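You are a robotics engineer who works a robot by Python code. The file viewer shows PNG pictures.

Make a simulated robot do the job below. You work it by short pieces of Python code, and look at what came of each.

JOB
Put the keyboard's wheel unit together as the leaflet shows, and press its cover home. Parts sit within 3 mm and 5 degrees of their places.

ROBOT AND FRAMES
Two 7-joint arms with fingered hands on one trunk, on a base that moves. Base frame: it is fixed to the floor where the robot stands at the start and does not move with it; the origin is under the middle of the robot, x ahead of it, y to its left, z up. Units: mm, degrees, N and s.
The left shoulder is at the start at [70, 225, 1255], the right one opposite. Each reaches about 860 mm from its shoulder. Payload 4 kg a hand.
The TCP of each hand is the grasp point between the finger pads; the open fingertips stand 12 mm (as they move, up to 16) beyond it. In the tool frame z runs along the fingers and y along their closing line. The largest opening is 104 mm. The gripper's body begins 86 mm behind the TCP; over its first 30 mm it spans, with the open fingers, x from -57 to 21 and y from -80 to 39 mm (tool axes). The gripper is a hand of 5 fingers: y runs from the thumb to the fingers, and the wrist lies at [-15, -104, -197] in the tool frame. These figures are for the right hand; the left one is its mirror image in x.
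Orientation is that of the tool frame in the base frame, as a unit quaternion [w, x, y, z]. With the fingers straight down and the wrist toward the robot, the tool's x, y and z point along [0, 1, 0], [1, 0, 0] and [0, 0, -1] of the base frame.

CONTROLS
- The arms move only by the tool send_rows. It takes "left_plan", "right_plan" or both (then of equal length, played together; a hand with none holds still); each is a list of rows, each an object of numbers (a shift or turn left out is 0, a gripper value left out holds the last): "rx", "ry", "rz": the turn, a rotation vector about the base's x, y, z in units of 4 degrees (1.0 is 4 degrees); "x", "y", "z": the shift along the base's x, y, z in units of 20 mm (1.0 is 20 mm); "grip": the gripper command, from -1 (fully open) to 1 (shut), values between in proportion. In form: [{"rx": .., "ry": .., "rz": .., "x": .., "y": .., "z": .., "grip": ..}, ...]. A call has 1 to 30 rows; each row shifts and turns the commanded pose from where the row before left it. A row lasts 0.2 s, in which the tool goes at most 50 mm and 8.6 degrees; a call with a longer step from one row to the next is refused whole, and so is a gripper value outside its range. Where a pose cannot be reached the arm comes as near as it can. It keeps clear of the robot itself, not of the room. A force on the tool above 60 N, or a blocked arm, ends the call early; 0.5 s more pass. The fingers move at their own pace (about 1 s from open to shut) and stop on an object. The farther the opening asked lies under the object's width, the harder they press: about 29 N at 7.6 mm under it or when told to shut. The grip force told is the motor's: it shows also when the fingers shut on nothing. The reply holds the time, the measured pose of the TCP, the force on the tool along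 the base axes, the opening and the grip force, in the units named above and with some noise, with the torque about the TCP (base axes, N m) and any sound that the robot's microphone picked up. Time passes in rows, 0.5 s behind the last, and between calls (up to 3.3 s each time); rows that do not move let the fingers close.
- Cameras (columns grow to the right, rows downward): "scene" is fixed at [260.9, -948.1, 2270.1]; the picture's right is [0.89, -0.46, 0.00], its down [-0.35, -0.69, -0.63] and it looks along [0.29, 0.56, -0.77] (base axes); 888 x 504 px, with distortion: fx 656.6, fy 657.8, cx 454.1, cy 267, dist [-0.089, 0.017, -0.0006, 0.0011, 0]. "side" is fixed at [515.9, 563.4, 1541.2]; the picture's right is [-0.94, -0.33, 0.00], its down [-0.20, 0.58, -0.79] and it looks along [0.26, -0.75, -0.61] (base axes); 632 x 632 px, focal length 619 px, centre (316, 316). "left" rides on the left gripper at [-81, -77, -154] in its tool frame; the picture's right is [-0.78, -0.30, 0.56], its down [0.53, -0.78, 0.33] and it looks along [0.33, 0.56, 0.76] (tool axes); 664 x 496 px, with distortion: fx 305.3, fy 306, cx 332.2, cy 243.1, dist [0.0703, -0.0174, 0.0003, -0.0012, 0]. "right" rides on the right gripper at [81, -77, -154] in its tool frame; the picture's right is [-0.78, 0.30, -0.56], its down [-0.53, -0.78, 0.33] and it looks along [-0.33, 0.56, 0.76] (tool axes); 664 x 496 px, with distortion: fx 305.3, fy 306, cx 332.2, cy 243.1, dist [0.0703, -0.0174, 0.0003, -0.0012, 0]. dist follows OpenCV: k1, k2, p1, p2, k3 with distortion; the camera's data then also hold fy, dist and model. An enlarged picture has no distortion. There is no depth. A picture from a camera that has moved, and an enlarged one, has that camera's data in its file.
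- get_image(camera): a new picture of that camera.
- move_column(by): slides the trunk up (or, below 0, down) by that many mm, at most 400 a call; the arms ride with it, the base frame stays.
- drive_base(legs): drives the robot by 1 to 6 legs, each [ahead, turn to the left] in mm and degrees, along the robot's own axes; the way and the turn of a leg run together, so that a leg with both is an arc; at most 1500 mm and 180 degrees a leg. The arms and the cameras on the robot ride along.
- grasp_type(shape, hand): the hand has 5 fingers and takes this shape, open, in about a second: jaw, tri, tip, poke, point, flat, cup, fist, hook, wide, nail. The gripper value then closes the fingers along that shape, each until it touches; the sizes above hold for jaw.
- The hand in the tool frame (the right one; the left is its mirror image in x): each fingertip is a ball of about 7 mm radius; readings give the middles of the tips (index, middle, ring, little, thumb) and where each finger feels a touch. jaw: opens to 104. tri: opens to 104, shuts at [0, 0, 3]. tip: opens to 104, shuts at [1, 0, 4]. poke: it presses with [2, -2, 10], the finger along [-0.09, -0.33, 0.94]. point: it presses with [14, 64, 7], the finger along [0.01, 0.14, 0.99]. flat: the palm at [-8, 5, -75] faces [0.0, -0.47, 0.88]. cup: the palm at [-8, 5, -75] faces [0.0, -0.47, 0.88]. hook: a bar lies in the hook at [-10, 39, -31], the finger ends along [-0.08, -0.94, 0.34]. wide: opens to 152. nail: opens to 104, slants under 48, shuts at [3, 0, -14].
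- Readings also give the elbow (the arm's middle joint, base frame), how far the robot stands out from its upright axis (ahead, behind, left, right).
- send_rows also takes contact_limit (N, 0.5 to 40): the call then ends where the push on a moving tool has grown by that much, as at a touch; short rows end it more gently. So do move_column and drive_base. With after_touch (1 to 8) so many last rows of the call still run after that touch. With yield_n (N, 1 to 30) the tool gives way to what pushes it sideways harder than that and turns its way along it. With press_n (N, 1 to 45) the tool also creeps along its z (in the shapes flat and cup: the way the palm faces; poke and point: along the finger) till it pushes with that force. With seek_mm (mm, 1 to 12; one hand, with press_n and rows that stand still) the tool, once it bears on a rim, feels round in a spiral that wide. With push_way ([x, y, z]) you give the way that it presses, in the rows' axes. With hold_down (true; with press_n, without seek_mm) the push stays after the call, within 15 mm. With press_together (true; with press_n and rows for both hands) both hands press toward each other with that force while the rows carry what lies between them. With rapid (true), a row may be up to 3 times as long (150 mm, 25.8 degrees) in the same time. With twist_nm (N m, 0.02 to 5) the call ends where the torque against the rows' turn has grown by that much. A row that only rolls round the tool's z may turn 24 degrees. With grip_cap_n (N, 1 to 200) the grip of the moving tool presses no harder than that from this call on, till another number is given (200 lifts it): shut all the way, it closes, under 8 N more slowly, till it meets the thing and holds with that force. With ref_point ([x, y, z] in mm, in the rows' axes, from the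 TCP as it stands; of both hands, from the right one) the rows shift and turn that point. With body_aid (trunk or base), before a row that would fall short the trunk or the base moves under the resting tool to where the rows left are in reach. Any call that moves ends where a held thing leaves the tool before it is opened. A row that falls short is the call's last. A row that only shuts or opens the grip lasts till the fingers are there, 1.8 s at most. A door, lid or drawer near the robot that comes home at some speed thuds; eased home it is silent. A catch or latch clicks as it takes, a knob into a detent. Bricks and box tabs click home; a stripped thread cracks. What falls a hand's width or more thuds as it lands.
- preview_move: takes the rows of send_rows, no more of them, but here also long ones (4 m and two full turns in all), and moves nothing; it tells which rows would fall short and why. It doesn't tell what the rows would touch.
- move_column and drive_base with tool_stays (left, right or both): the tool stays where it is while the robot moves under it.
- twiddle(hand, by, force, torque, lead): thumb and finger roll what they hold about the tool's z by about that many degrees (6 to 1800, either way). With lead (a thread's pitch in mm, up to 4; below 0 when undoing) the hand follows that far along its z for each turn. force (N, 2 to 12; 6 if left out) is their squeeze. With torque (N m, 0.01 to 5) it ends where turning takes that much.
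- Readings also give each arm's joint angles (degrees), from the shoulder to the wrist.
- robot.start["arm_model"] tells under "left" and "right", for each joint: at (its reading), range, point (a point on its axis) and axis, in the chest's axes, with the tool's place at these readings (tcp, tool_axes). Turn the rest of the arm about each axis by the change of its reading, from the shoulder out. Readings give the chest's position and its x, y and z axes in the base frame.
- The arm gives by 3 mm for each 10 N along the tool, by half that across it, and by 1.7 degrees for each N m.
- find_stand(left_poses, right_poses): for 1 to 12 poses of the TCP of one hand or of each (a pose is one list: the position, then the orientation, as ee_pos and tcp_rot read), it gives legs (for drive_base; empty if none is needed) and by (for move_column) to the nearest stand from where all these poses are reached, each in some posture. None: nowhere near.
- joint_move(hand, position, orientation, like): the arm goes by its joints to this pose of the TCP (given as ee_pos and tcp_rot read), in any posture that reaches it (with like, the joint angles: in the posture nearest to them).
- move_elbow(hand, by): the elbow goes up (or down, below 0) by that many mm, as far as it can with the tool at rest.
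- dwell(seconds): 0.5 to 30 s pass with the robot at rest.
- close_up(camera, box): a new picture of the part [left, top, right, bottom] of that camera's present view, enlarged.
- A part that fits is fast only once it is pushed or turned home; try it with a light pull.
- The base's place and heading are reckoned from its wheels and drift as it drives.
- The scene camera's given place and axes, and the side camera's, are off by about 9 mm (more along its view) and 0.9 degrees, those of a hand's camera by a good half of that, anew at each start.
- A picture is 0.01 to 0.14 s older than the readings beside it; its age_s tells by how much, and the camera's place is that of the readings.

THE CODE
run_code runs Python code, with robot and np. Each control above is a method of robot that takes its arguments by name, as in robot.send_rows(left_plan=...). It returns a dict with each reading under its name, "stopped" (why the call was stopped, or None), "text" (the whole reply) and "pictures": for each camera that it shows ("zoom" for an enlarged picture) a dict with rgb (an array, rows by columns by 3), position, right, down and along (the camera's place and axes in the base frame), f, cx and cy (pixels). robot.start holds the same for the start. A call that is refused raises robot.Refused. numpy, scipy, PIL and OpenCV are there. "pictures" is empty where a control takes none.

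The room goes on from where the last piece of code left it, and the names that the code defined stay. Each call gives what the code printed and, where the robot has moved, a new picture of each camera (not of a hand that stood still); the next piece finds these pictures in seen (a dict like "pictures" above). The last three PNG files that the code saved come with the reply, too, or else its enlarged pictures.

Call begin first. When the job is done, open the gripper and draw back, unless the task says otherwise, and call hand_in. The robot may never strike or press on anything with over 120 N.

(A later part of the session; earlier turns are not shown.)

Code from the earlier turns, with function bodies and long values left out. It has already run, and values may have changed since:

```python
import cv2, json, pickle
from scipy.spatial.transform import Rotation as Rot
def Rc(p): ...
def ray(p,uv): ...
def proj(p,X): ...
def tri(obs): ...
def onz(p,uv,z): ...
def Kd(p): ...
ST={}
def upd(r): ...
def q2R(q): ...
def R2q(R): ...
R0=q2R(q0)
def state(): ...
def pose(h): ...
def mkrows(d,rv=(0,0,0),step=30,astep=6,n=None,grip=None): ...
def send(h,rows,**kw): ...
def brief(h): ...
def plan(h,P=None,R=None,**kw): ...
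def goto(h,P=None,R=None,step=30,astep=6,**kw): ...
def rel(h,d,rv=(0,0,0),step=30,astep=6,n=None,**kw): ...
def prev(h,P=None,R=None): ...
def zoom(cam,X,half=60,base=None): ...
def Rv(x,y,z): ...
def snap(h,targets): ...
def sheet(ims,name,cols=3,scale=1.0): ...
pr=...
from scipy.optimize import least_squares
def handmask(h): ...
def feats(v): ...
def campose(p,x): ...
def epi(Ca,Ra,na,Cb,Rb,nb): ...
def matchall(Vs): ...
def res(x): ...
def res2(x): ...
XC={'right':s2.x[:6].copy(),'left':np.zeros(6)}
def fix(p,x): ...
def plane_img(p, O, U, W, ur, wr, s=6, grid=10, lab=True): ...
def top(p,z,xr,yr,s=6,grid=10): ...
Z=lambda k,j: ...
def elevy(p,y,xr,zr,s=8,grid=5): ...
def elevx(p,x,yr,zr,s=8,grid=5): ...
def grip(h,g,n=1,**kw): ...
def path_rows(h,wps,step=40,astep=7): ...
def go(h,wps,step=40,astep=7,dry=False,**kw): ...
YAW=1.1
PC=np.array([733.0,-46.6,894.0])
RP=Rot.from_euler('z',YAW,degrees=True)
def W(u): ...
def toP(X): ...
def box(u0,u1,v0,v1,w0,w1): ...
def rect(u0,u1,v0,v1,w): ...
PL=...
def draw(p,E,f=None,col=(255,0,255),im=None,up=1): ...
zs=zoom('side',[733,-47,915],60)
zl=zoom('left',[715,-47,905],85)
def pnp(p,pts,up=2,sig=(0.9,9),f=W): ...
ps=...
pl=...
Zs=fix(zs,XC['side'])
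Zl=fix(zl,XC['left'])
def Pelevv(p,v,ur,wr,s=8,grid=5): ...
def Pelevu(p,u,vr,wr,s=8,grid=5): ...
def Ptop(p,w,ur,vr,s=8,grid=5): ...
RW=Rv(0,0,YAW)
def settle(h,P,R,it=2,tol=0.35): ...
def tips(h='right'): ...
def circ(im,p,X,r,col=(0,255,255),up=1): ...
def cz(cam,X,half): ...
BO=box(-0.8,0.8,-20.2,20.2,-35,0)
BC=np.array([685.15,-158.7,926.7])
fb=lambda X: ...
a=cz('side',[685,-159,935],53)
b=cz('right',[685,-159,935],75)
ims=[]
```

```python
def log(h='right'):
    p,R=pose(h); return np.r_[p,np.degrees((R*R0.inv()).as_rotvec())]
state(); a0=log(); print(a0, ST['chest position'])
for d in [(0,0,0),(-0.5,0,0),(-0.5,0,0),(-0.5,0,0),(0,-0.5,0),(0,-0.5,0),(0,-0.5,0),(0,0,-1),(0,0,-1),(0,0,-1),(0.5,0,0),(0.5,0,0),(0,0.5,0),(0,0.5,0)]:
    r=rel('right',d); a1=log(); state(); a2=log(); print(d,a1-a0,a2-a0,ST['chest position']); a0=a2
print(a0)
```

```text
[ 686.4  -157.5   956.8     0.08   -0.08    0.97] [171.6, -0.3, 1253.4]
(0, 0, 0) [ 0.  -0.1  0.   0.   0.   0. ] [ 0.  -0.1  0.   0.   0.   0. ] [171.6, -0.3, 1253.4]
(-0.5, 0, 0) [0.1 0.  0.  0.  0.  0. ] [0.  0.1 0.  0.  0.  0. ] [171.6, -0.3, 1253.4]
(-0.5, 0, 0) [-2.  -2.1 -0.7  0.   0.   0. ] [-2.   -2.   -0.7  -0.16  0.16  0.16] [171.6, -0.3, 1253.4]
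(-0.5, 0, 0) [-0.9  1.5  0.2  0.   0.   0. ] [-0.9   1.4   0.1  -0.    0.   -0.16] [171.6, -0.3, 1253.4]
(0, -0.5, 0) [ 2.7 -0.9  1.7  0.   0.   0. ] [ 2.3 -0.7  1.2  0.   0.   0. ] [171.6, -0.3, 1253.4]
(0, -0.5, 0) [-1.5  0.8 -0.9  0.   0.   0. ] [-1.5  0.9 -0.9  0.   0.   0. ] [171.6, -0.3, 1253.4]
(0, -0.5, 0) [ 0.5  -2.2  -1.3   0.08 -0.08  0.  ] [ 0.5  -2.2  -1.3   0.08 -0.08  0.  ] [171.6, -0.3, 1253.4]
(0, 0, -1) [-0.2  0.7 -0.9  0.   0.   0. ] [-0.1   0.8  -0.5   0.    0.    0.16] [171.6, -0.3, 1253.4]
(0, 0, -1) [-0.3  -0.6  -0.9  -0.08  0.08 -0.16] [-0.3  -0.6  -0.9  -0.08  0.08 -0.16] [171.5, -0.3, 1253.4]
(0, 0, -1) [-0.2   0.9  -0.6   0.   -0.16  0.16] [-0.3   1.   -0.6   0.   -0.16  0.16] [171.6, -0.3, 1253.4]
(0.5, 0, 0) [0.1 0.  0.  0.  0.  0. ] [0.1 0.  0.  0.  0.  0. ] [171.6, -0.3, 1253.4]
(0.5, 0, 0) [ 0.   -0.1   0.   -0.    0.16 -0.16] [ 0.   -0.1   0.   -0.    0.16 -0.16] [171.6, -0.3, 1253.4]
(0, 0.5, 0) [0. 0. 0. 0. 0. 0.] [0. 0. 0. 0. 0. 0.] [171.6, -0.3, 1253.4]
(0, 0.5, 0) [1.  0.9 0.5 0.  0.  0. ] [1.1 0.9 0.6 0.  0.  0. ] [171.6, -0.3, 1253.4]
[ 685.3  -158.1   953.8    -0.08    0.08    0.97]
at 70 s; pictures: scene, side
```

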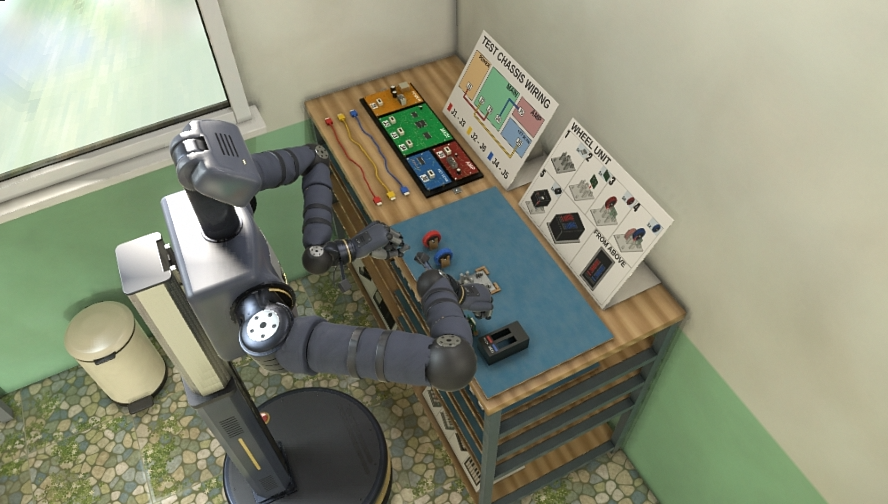

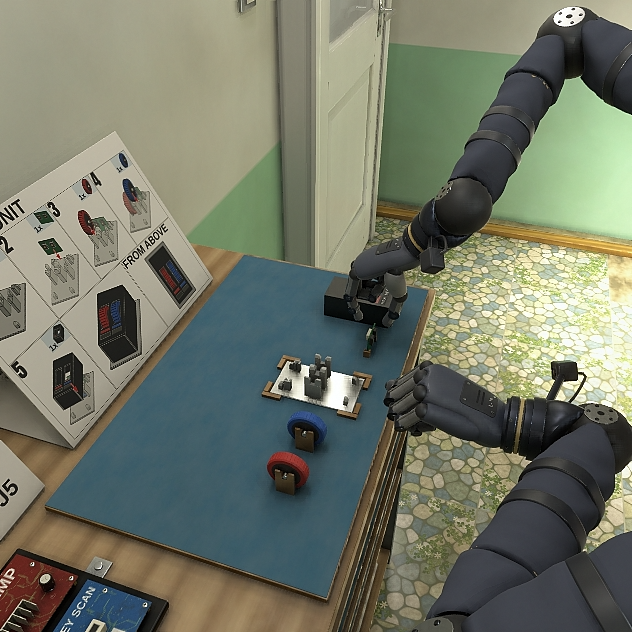

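```python
def shift(a,b):
    g=lambda i:cv2.cvtColor(i,cv2.COLOR_RGB2GRAY).astype(np.float32)
    w=cv2.createHanningWindow(a.shape[1::-1],cv2.CV_32F)
    A,B=g(a),g(b); (dx,dy),_=cv2.phaseCorrelate(A.copy(),B.copy(),w)
    Wm=np.array([[1,0,dx],[0,1,dy]],np.float32)
    try: _,Wm=cv2.findTransformECC(A,B,Wm,cv2.MOTION_TRANSLATION,(3,50,1e-4),None,5)
    except Exception as e: pass
    return Wm[:,2].copy()
ref=None;cum=np.zeros(3)
for d in [(0,0,0),(0,0,1.5),(0,0,-1.5),(0,0,1.5),(0,0,-1.5),(0,0,1.5),(0,0,-1.5)]:
    rel('right',d); state(); cum+=d
    p=fix(robot.close_up(camera='right',box=[60,120,260,270])['pictures']['zoom'],XC['right'])
    im=Ptop(p,0,(-70,-30),(-45,45),10,0)
    if ref is None: ref=im; p0=log()
    print('cmd',cum,'read',(log()-p0),'world shift in rectified picture (-y,-x) mm',shift(ref,im)/10)
```

```text
cmd [0. 0. 0.] read [0. 0. 0. 0. 0. 0.] world shift in rectified picture (-y,-x) mm [-0. -0.]
cmd [0.  0.  1.5] read [ 1.2 -1.1  1.6  0.   0.   0. ] world shift in rectified picture (-y,-x) mm [0.22 0.19]
cmd [0. 0. 0.] read [ 1.4 -1.1  0.1  0.   0.   0. ] world shift in rectified picture (-y,-x) mm [ 0.28 -0.25]
cmd [0.  0.  1.5] read [1.3  1.5  1.4  0.08 0.08 0.  ] world shift in rectified picture (-y,-x) mm [0.21 0.43]
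cmd [0. 0. 0.] read [-0.6   0.    0.5   0.08  0.08  0.  ] world shift in rectified picture (-y,-x) mm [-0.76  0.85]
cmd [0.  0.  1.5] read [0.2  0.   0.6  0.08 0.08 0.16] world shift in rectified picture (-y,-x) mm [-2.25 -0.26]
cmd [0. 0. 0.] read [ 0.2   0.3  -0.4   0.    0.    0.16] world shift in rectified picture (-y,-x) mm [-0.15 -0.87]
at 76 s; pictures: scene, side, 216_zoom.png, 219_zoom.png, 222_zoom.png
```

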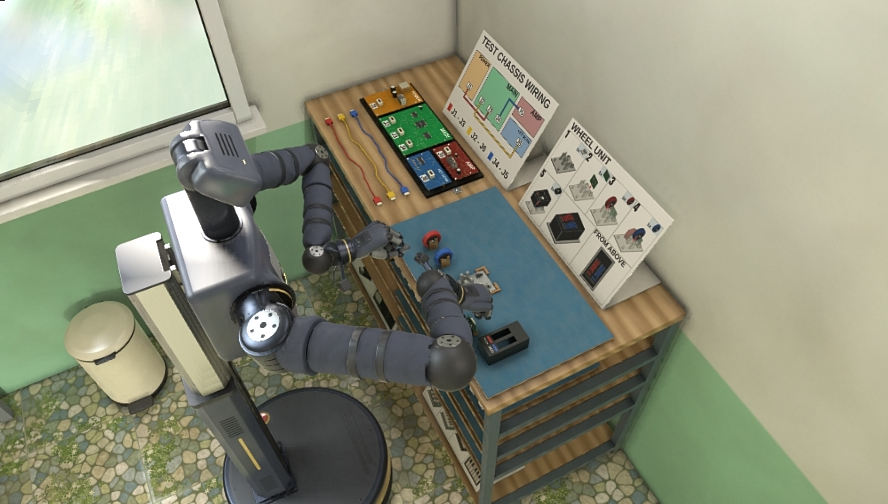

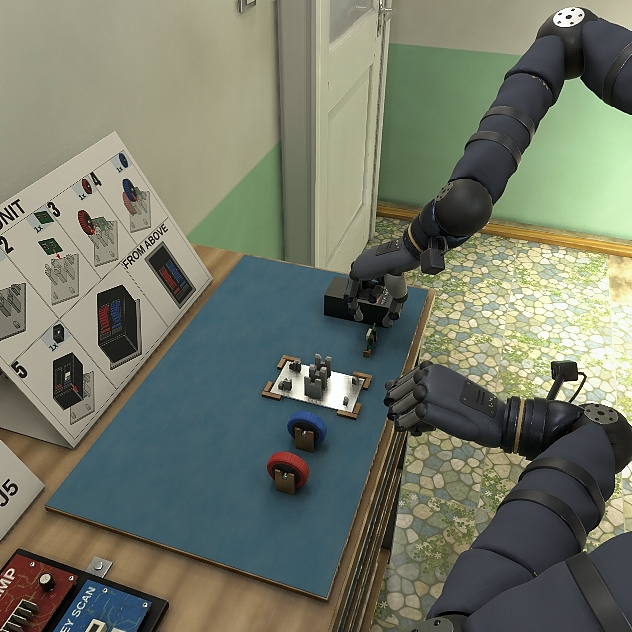

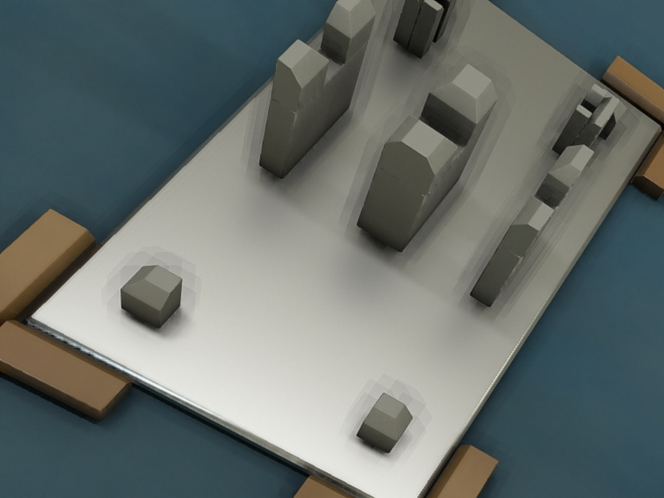

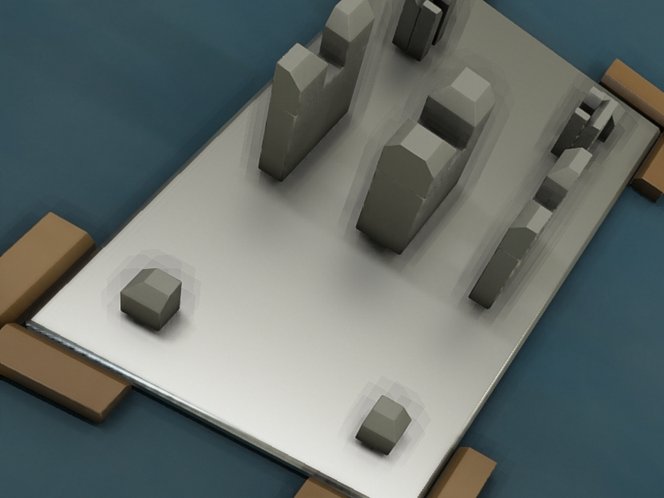

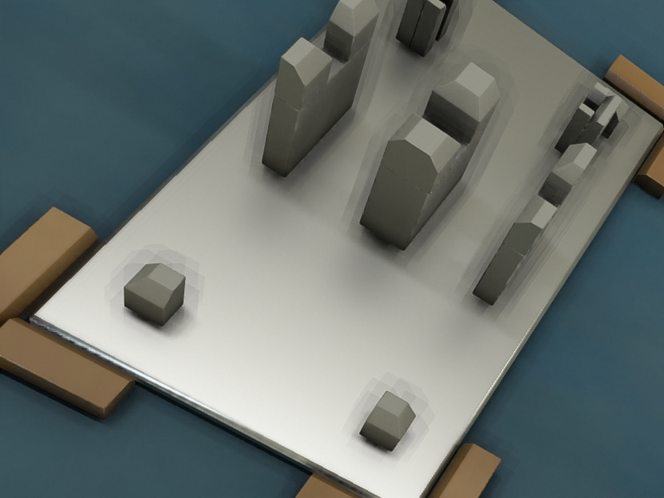

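```python
ref=None;cum=np.zeros(3)
for d in [(0,0,0),(1.5,0,0),(-1.5,0,0),(0,1.5,0),(0,-1.5,0),(0.5,0,0),(0.5,0,0),(-0.5,0,0),(-0.5,0,0),(0,0,3),(0,0,-3)]:
    rel('right',d); state(); cum+=d
    p=fix(robot.close_up(camera='right',box=[60,120,260,270])['pictures']['zoom'],XC['right'])
    if ref is None: pr=p
    im=Ptop(dict(pr,rgb=p['rgb']),0,(-70,-30),(-45,45),10,0)
    if ref is None: ref=im; p0=log()
    sh=shift(ref,im)/10
    print('cmd',cum,'read',(log()-p0)[:3],'cam',p['position']-pr['position'],'true xy',sh[::-1])
sheet([ref],'a.png',1)
```

```text
cmd [0. 0. 0.] read [0. 0. 0.] cam [0. 0. 0.] true xy [0. 0.]
cmd [1.5 0.  0. ] read [-0.1 -1.6 -1.5] cam [-0.09 -1.09  1.2 ] true xy [ 0.92 -0.58]
cmd [0. 0. 0.] read [0.  0.1 0.7] cam [-0.51 -0.11  0.5 ] true xy [ 0.47 -0.04]
cmd [0.  1.5 0. ] read [ 0.5  0.9 -0.2] cam [-0.9  0.1  1.9] true xy [0.11 1.22]
cmd [0. 0. 0.] read [ 1.2 -1.   0.9] cam [0.7 0.3 1.3] true xy [ 0.65 -0.12]
cmd [0.5 0.  0. ] read [ 1.2 -1.1  0.8] cam [0.7 0.2 1.3] true xy [ 0.63 -0.16]
cmd [1. 0. 0.] read [ 1.1 -0.1 -0.9] cam [ 1.3  -0.11  0.9 ] true xy [ 1.59 -0.66]
cmd [0.5 0.  0. ] read [ 0.6 -0.6  0.1] cam [0.4 0.4 1.6] true xy [ 1.14 -0.13]
cmd [0. 0. 0.] read [ 0.6 -0.6  0.1] cam [0.4 0.5 1.5] true xy [ 1.1  -0.13]
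cmd [0. 0. 3.] read [ 0.4 -1.   2.4] cam [-0.59  0.31  4.5 ] true xy [1.49 0.33]
cmd [0. 0. 0.] read [ 1.  -0.7 -0.1] cam [0.7  0.11 2.1 ] true xy [0.85 0.04]
at 87 s; pictures: scene, side, a.png
```

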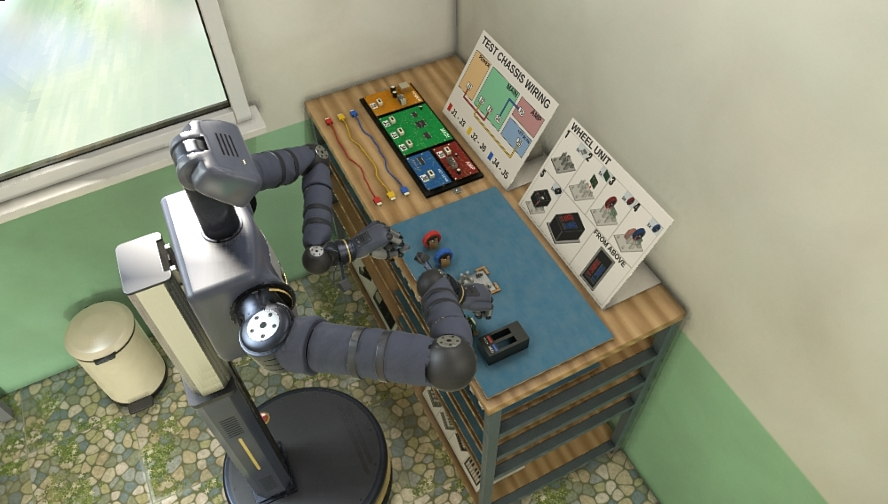

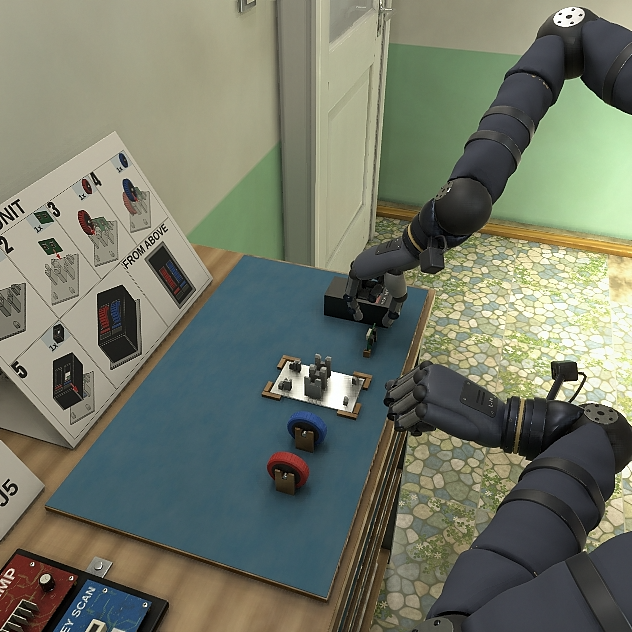

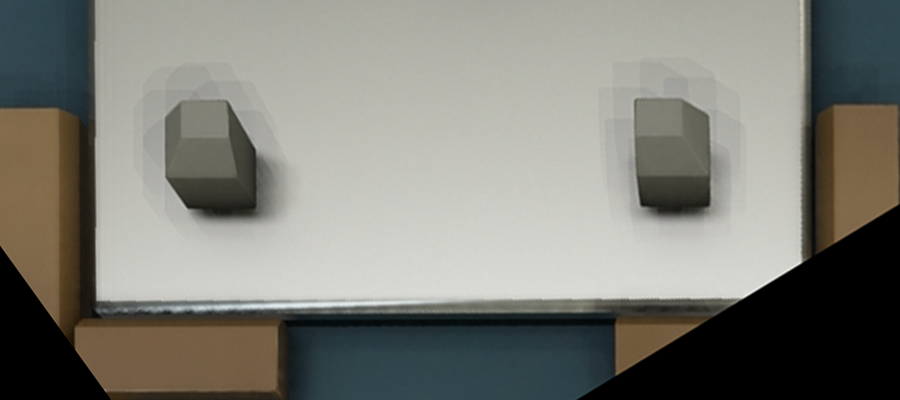

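```python
CMD={}
def reinit(h,n=6):
    L=[];Rs=[];c=0
    for i in range(n):
        d=1.5 if i%2==0 else -1.5
        rel(h,(0,0,d)); c+=d; p,R=pose(h); L.append(p-np.array([0,0,c])); Rs.append(R)
    CMD[h]=[np.mean(L,0)+[0,0,c],Rot.concatenate(Rs).mean()]; print('reinit',CMD[h][0],np.std(L,0),np.degrees((CMD[h][1]*R0.inv()).as_rotvec()))
def mv(h,P=None,R=None,step=20,astep=6,n=None,check=True,**kw):
    p,Rn=CMD[h]; P=p if P is None else np.array(P,float); R=Rn if R is None else R
    rv=np.degrees((R*Rn.inv()).as_rotvec())
    if check and (np.linalg.norm(P-p)>25 or np.linalg.norm(rv)>5):
        pr=robot.preview_move(**{h+'_plan':mkrows(P-p,rv,40,7)})['text']
        if not pr.startswith('every row'): raise Exception(pr)
    r=send(h,mkrows(P-p,rv,step,astep,n),**kw)
    if r['stopped']: CMD[h]=list(pose(h))
    else: CMD[h]=[P,R]
    q,Rq=pose(h)
    print('cmd',CMD[h][0],'read-cmd',q-CMD[h][0],np.degrees((Rq*CMD[h][1].inv()).as_rotvec()),'F',ST[h+'_force'],'w',ST[h+'_width'],'gf',ST[h+'_grip_force'])
    return r
def dmv(h,d,**kw): return mv(h,CMD[h][0]+np.array(d,float),**kw)
def extra(r):
    print([l for l in r['text'].split('\n') if any(k in l for k in('sound','touch','heard','click','thud','microph'))])
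reinit('right',8)
sheet([elevy(a,-149.7,(665,705),(890,935),14,5),elevy(a,-143.8,(665,705),(890,935),14,5),elevy(a,-138.6,(665,705),(890,935),14,5)],'a.png',3)
```

```text
reinit [ 685.07 -158.49  953.14] [0.83 0.66 0.6 ] [ 0.02 -0.02  1.03]
at 91 s; pictures: scene, side, a.png
```

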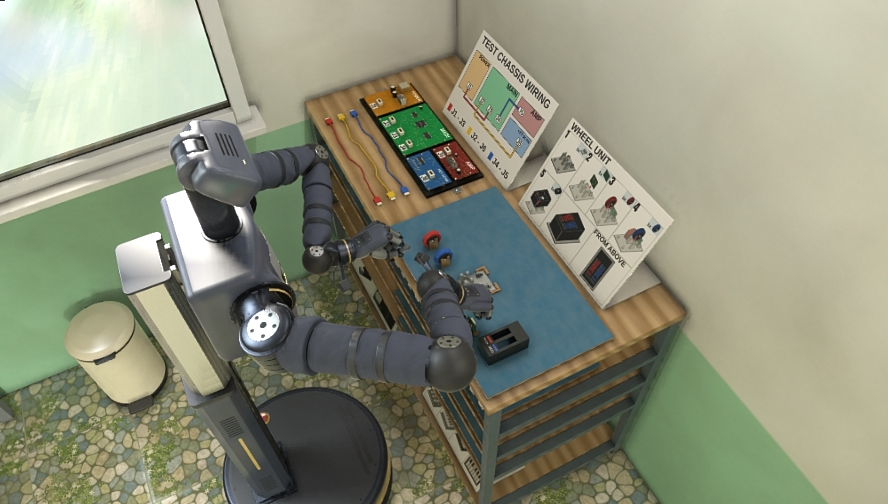

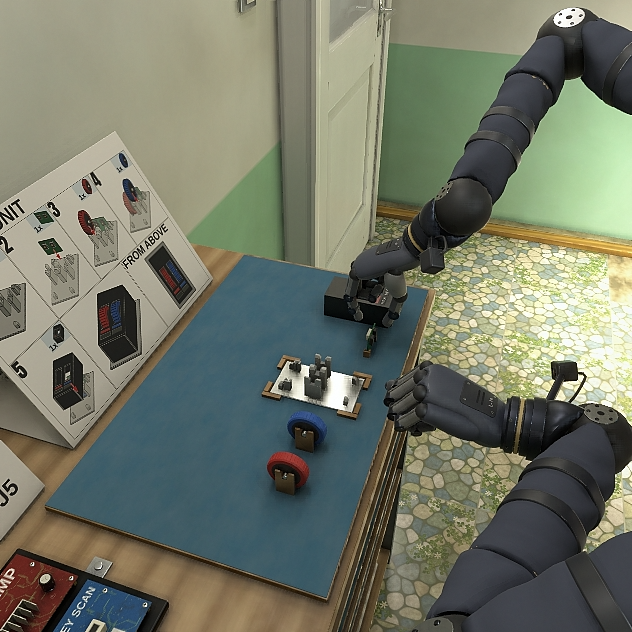

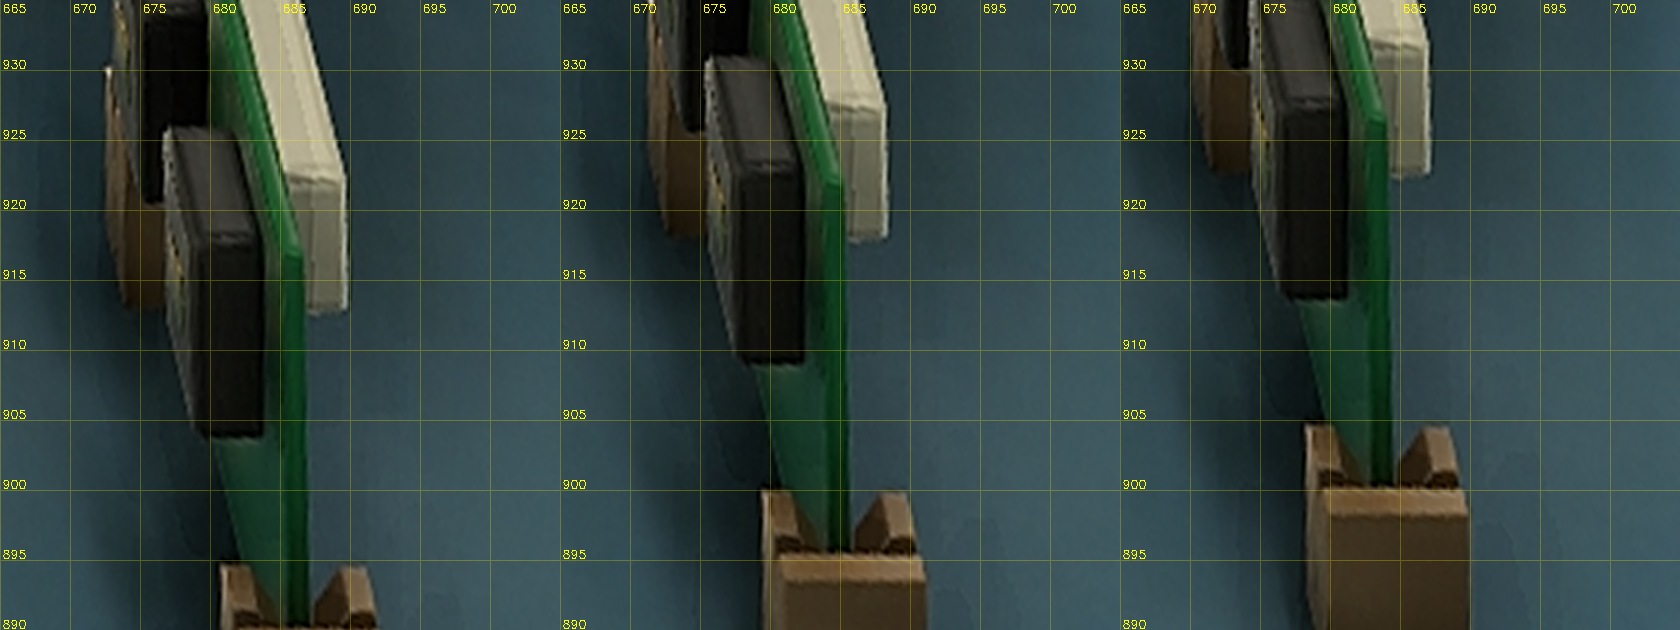

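```python
mv('right',[686.0,-159.0,945],RW)
grip('right',0.55)
r=mv('right',[686.0,-159.0,923.0],RW,step=4,contact_limit=4)
state(); print(ST['right_fingertips'])
def look(X,models=(),cams=('side','right'),halfs=None,name='a.png',tipc=True,up=1.5):
    ims=[];out={}
    for c in cams:
        p=cz(c,X,(halfs or {}).get(c,{'side':53,'right':70,'left':56}[c])); out[c]=p
        im=cv2.resize(p['rgb'],None,fx=up,fy=up,interpolation=cv2.INTER_CUBIC)
        for E,f in models: draw(p,E,f,im=im,up=up)
        if tipc:
            for t in (CMD['right'][0]+CMD['right'][1].apply(np.array(ST['right_fingertips'],float)))[[0,4]]: circ(im,p,t,7,up=up)
        ims.append(im)
    sheet(ims,name,2); return out
o=look([685,-159,920])
```

```text
cmd [ 686. -159.  945.] read-cmd [ 1.9 -0.3 -0.5] [ 0.    0.   -0.05] F [0.6, 0.6, 0.6] w 29.6 gf 0.1
cmd [ 686. -159.  923.] read-cmd [-0.2 -0.6  0. ] [ 0.    0.   -0.13] F [0.0, 0.1, 1.0] w 21.9 gf 0.1
[[-0.5, 17.9, 3.5], [-8.7, -4.1, -46.7], [-24.7, -6.7, -56.2], [-35.7, -7.4, -59.9], [-0.3, -19.0, 3.3]]
at 94 s; pictures: scene, right, side, a.png
```

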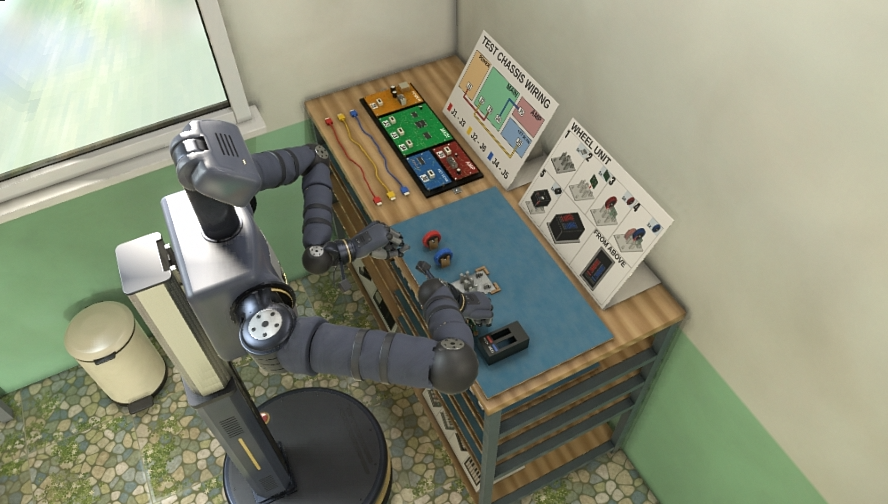

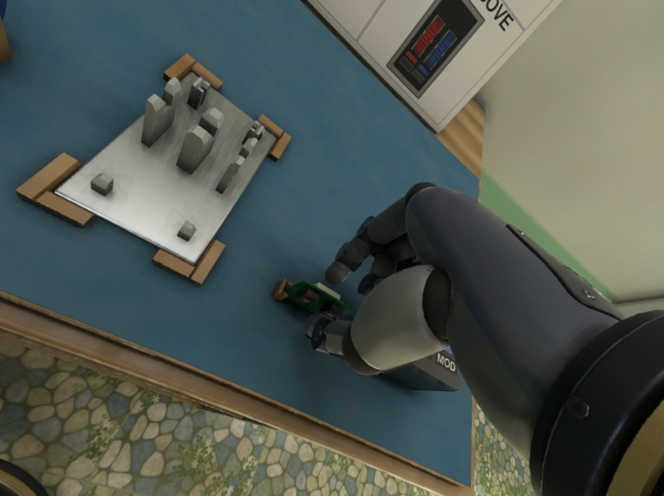

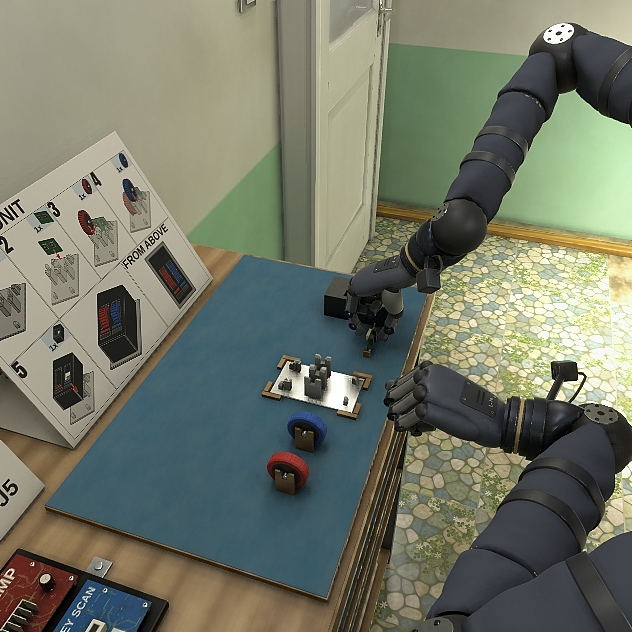

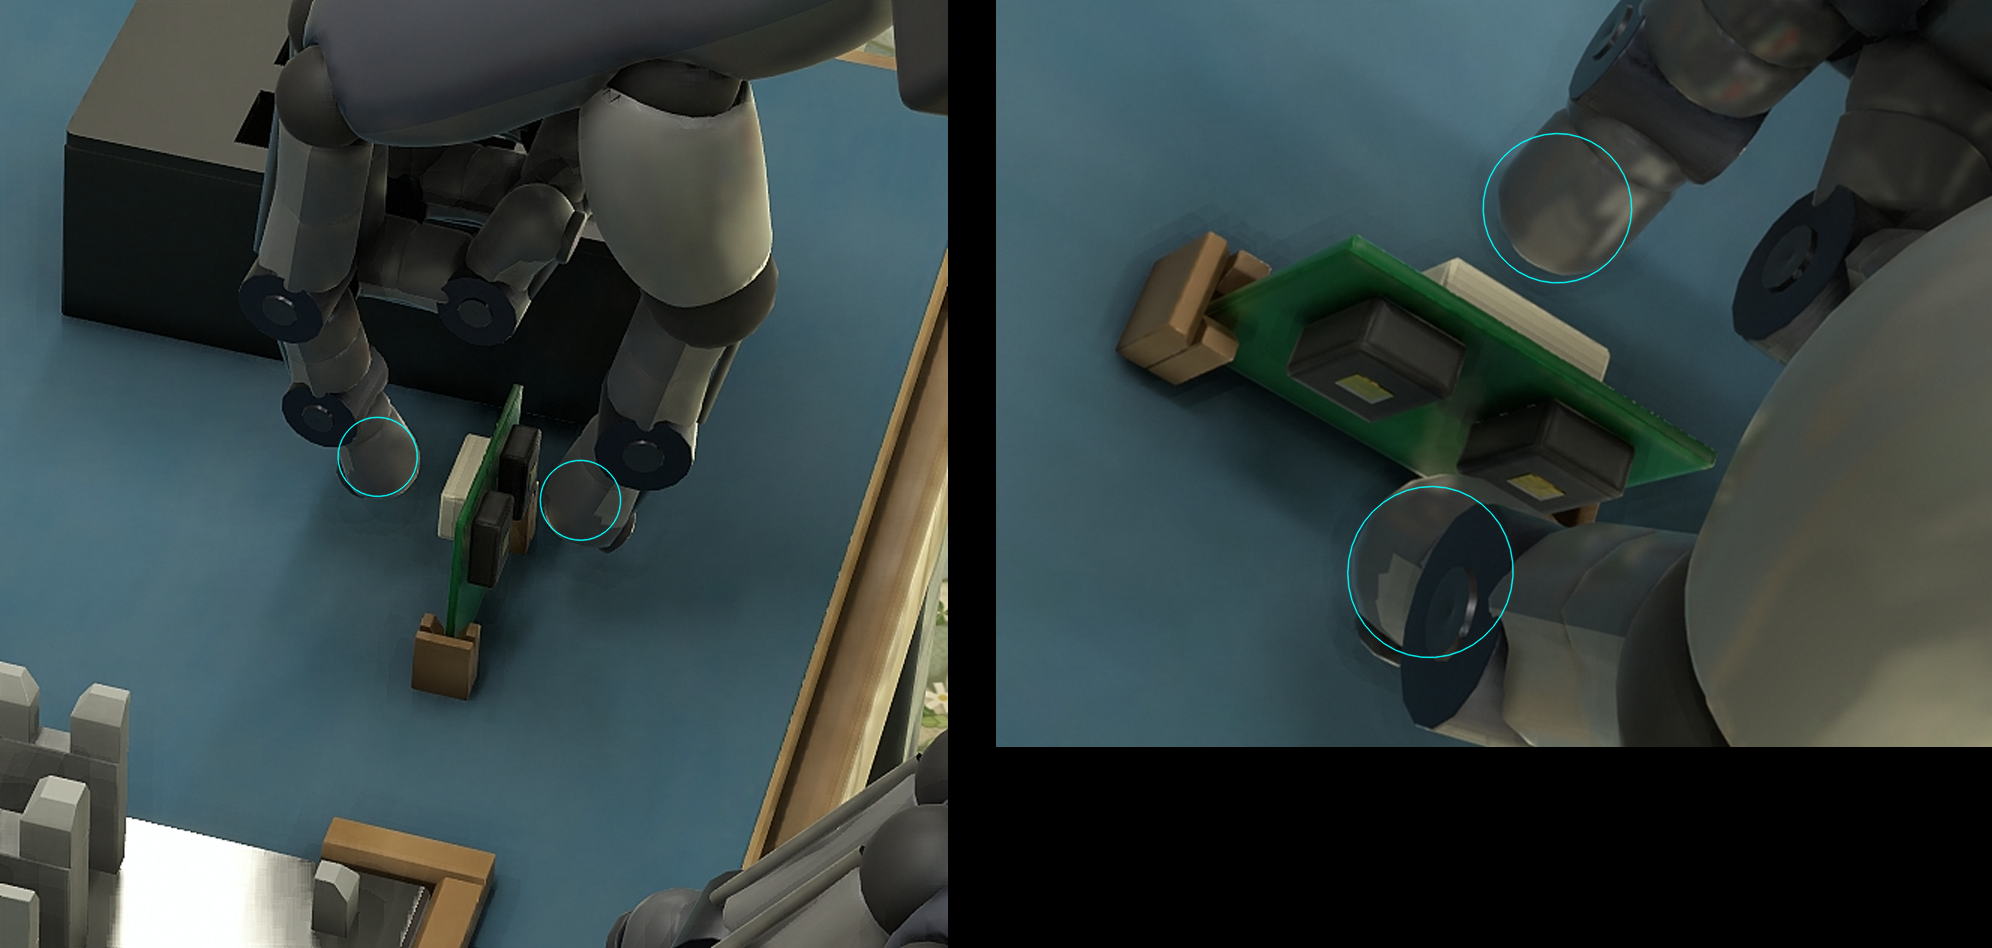

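```python
mv('right',[685.8,-159.0,922.0])
r=send('right',[dict(grip=1.0)]+[dict(x=0.0)]*4,grip_cap_n=7)
print(r['text'])
o=look([685,-159,920])
```

```text
cmd [ 685.8 -159.   922. ] read-cmd [ 0.9 -1.7  0.5] [-0.08 -0.08 -0.13] F [0.8, -0.2, 0.8] w 21.9 gf 0.1
time_s: 96.4
left_ee_pos: [609.4, 69.1, 998.8]
left_tcp_rot: [0.286, 0.648, 0.646, 0.284]
left_force: [-0.1, 0.7, 0.0]
left_mean force: [-0.08, -0.03, 0.14]
left_wrist_torque: [-0.01, 0.0, -0.04]
left_width: 96.1
left_grip_force: 0.1
left_shape: fist
left_fingertips: [[-5.9, -5.1, -57.7], [10.2, -7.2, -57.1], [24.9, -10.5, -63.2], [37.5, -9.5, -67.1], [-20.0, 18.2, -18.3]]
left_joint angles: [57.5, 31.5, -109.6, 134.4, -38.3, -108.9, 96.3]
left_elbow: [486.4, 382.5, 1092.8]
right_ee_pos: [686.8, -160.6, 922.6]
right_tcp_rot: [0.001, 0.701, 0.713, 0.0]
right_force: [0.0, 0.1, 1.0]
right_mean force: [0.27, 0.01, 0.4]
right_wrist_torque: [-0.03, 0.03, -0.05]
right_width: 2.5
right_grip_force: 3.8
right_shape: tip
right_fingertips: [[0.9, 10.6, 3.7], [-8.7, -4.1, -52.8], [-25.1, -5.9, -61.4], [-37.4, -6.7, -65.2], [-0.1, -8.5, 2.8]]
right_touch: [[0.6, 4.4, 3.8], -, -, -, [0.7, -5.7, 1.6]]
right_joint angles: [97.4, 41.3, -125.6, 116.9, -142.8, 58.0, -81.7]
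right_elbow: [499.6, -431.1, 1275.7]
right joints allow a turn about the tool's z of: [300.0, -40.0]
trunk travel left (down, up): [-750.0, 190.0]
robot x, y, heading: [170.3, 0.4, -0.1]
stands out: [557.0, 270.0, 452.0, 508.0]
chest position: [171.6, -0.3, 1253.5]
chest axes: [[1.0, -0.0003, -0.0002], [0.0003, 1.0, 0.0], [0.0002, 0.0, 1.0]]
at 96 s; pictures: scene, right, side, a.png
```

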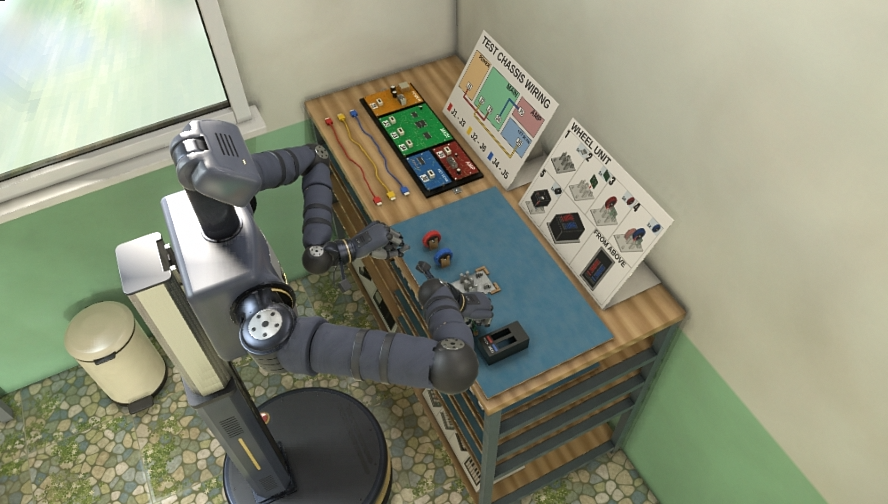

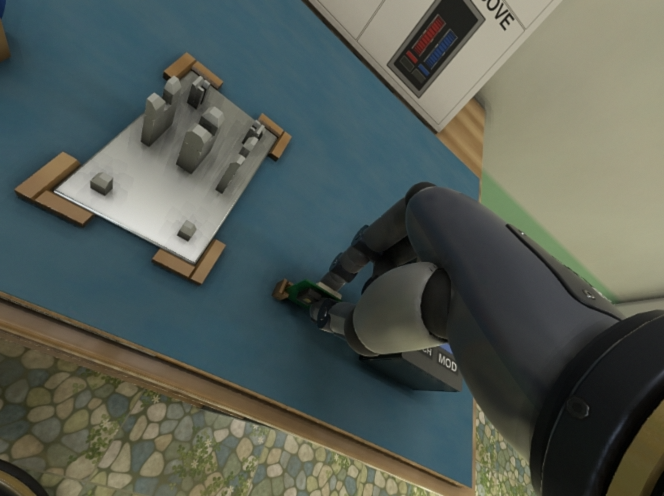

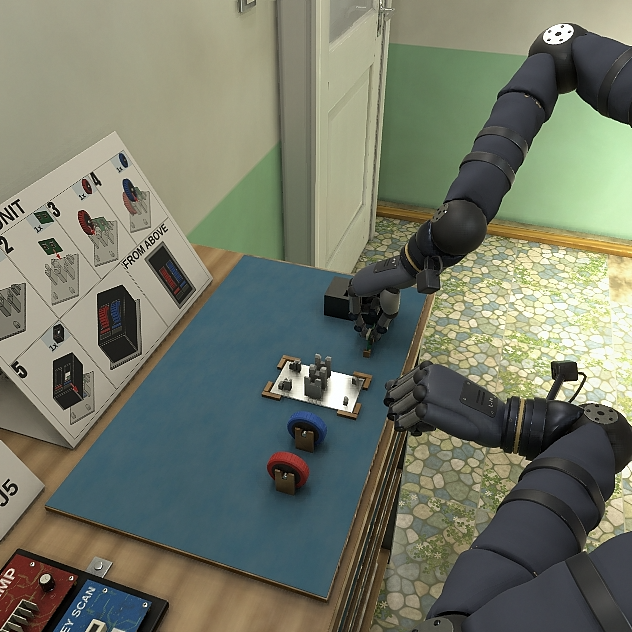

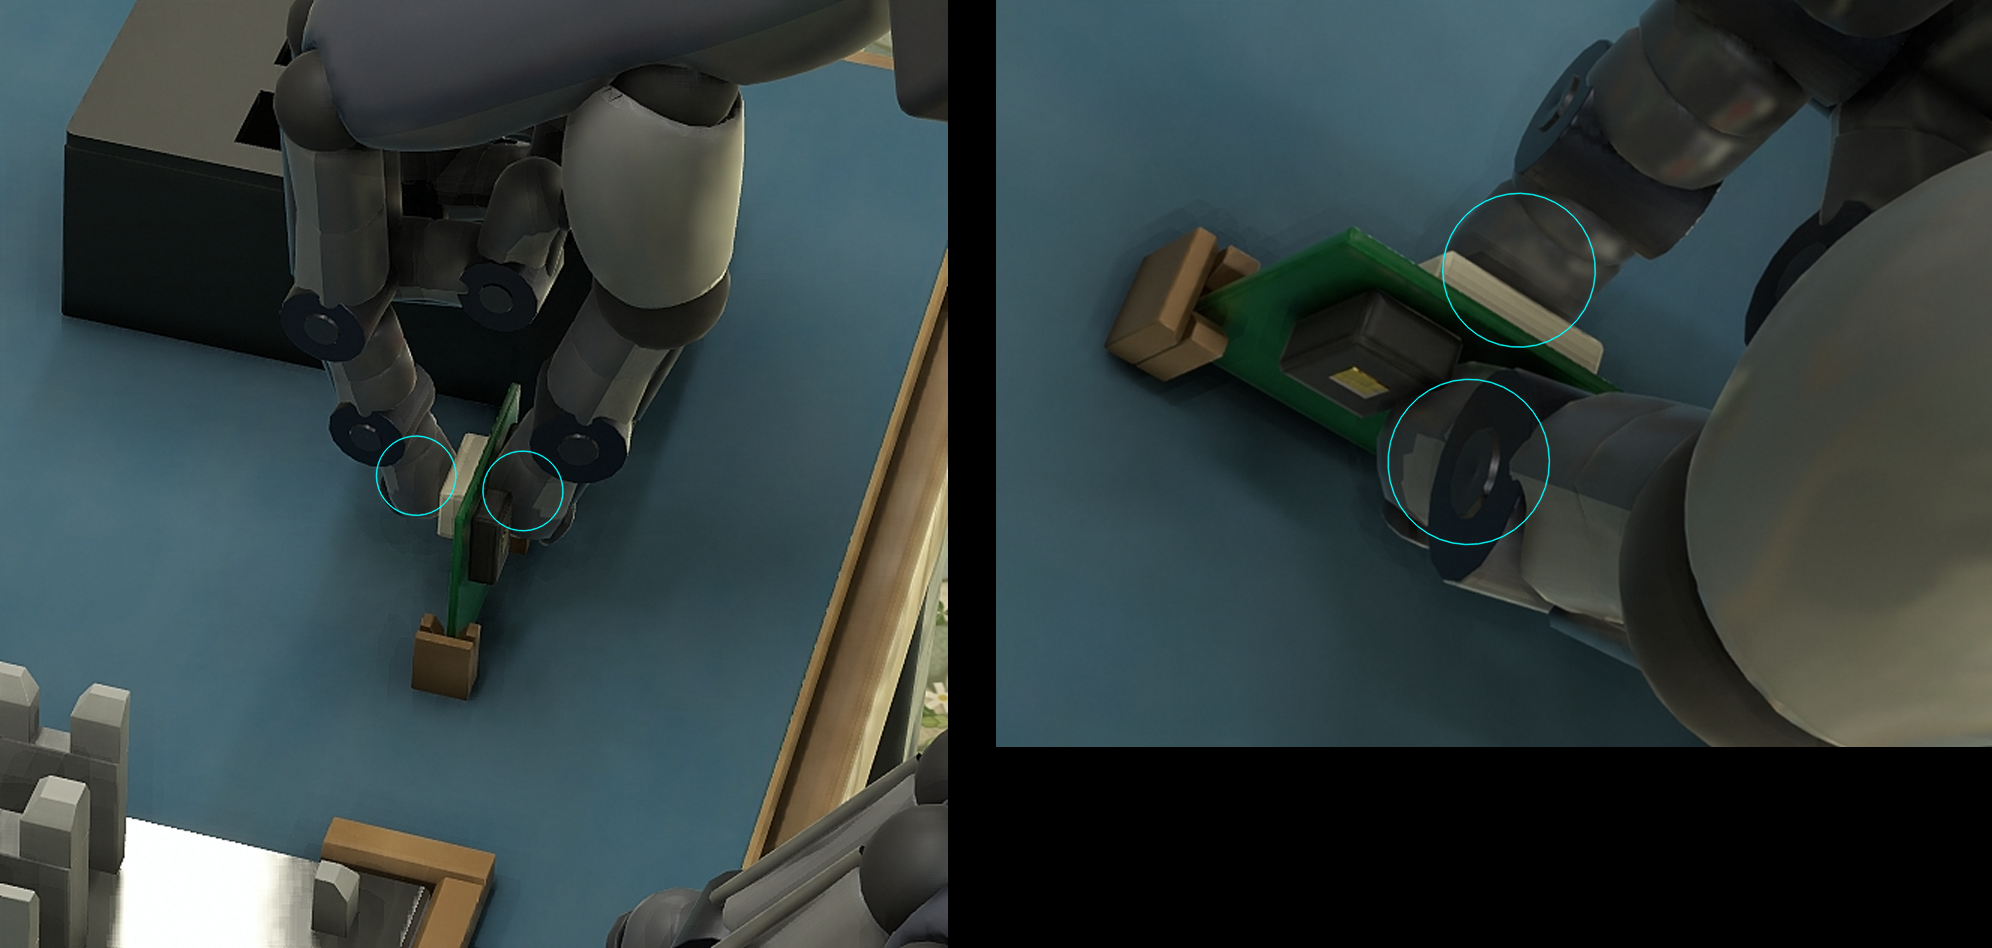

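```python
state(); print(ST['right_grip_force'],ST['right_width'],ST['right_touch'])
PG=CMD['right'][0].copy(); BOFF=BC-PG
r=dmv('right',[0,0,18],step=2,contact_limit=4); extra(r)
r=dmv('right',[0,0,12],step=4); extra(r)
fbn=lambda X:RP.apply(X)+CMD['right'][0]+BOFF
o=look(CMD['right'][0]+[0,0,-12],[(BO,fbn)],tipc=False)
```

```text
3.5 2.5 [[0.8, 4.8, 4.3], None, None, None, [1.0, -5.0, 1.9]]
cmd [ 685.8 -159.   940. ] read-cmd [1.3 1.1 0. ] [-0.08 -0.08 -0.13] F [-0.1, -0.3, -0.1] w 1.8 gf 2.9
['right_touch: [[0.6, 2.8, 3.8], -, -, -, [1.0, -7.3, 2.1]]']
cmd [ 685.8 -159.   952. ] read-cmd [ 0.4  2.1 -1.1] [ 0.   -0.16 -0.13] F [-0.2, 0.0, 0.1] w 1.8 gf 2.8
['right_touch: [[1.0, 3.2, 3.4], -, -, -, [1.0, -6.8, 1.5]]']
at 100 s; pictures: scene, right, side, a.png
```

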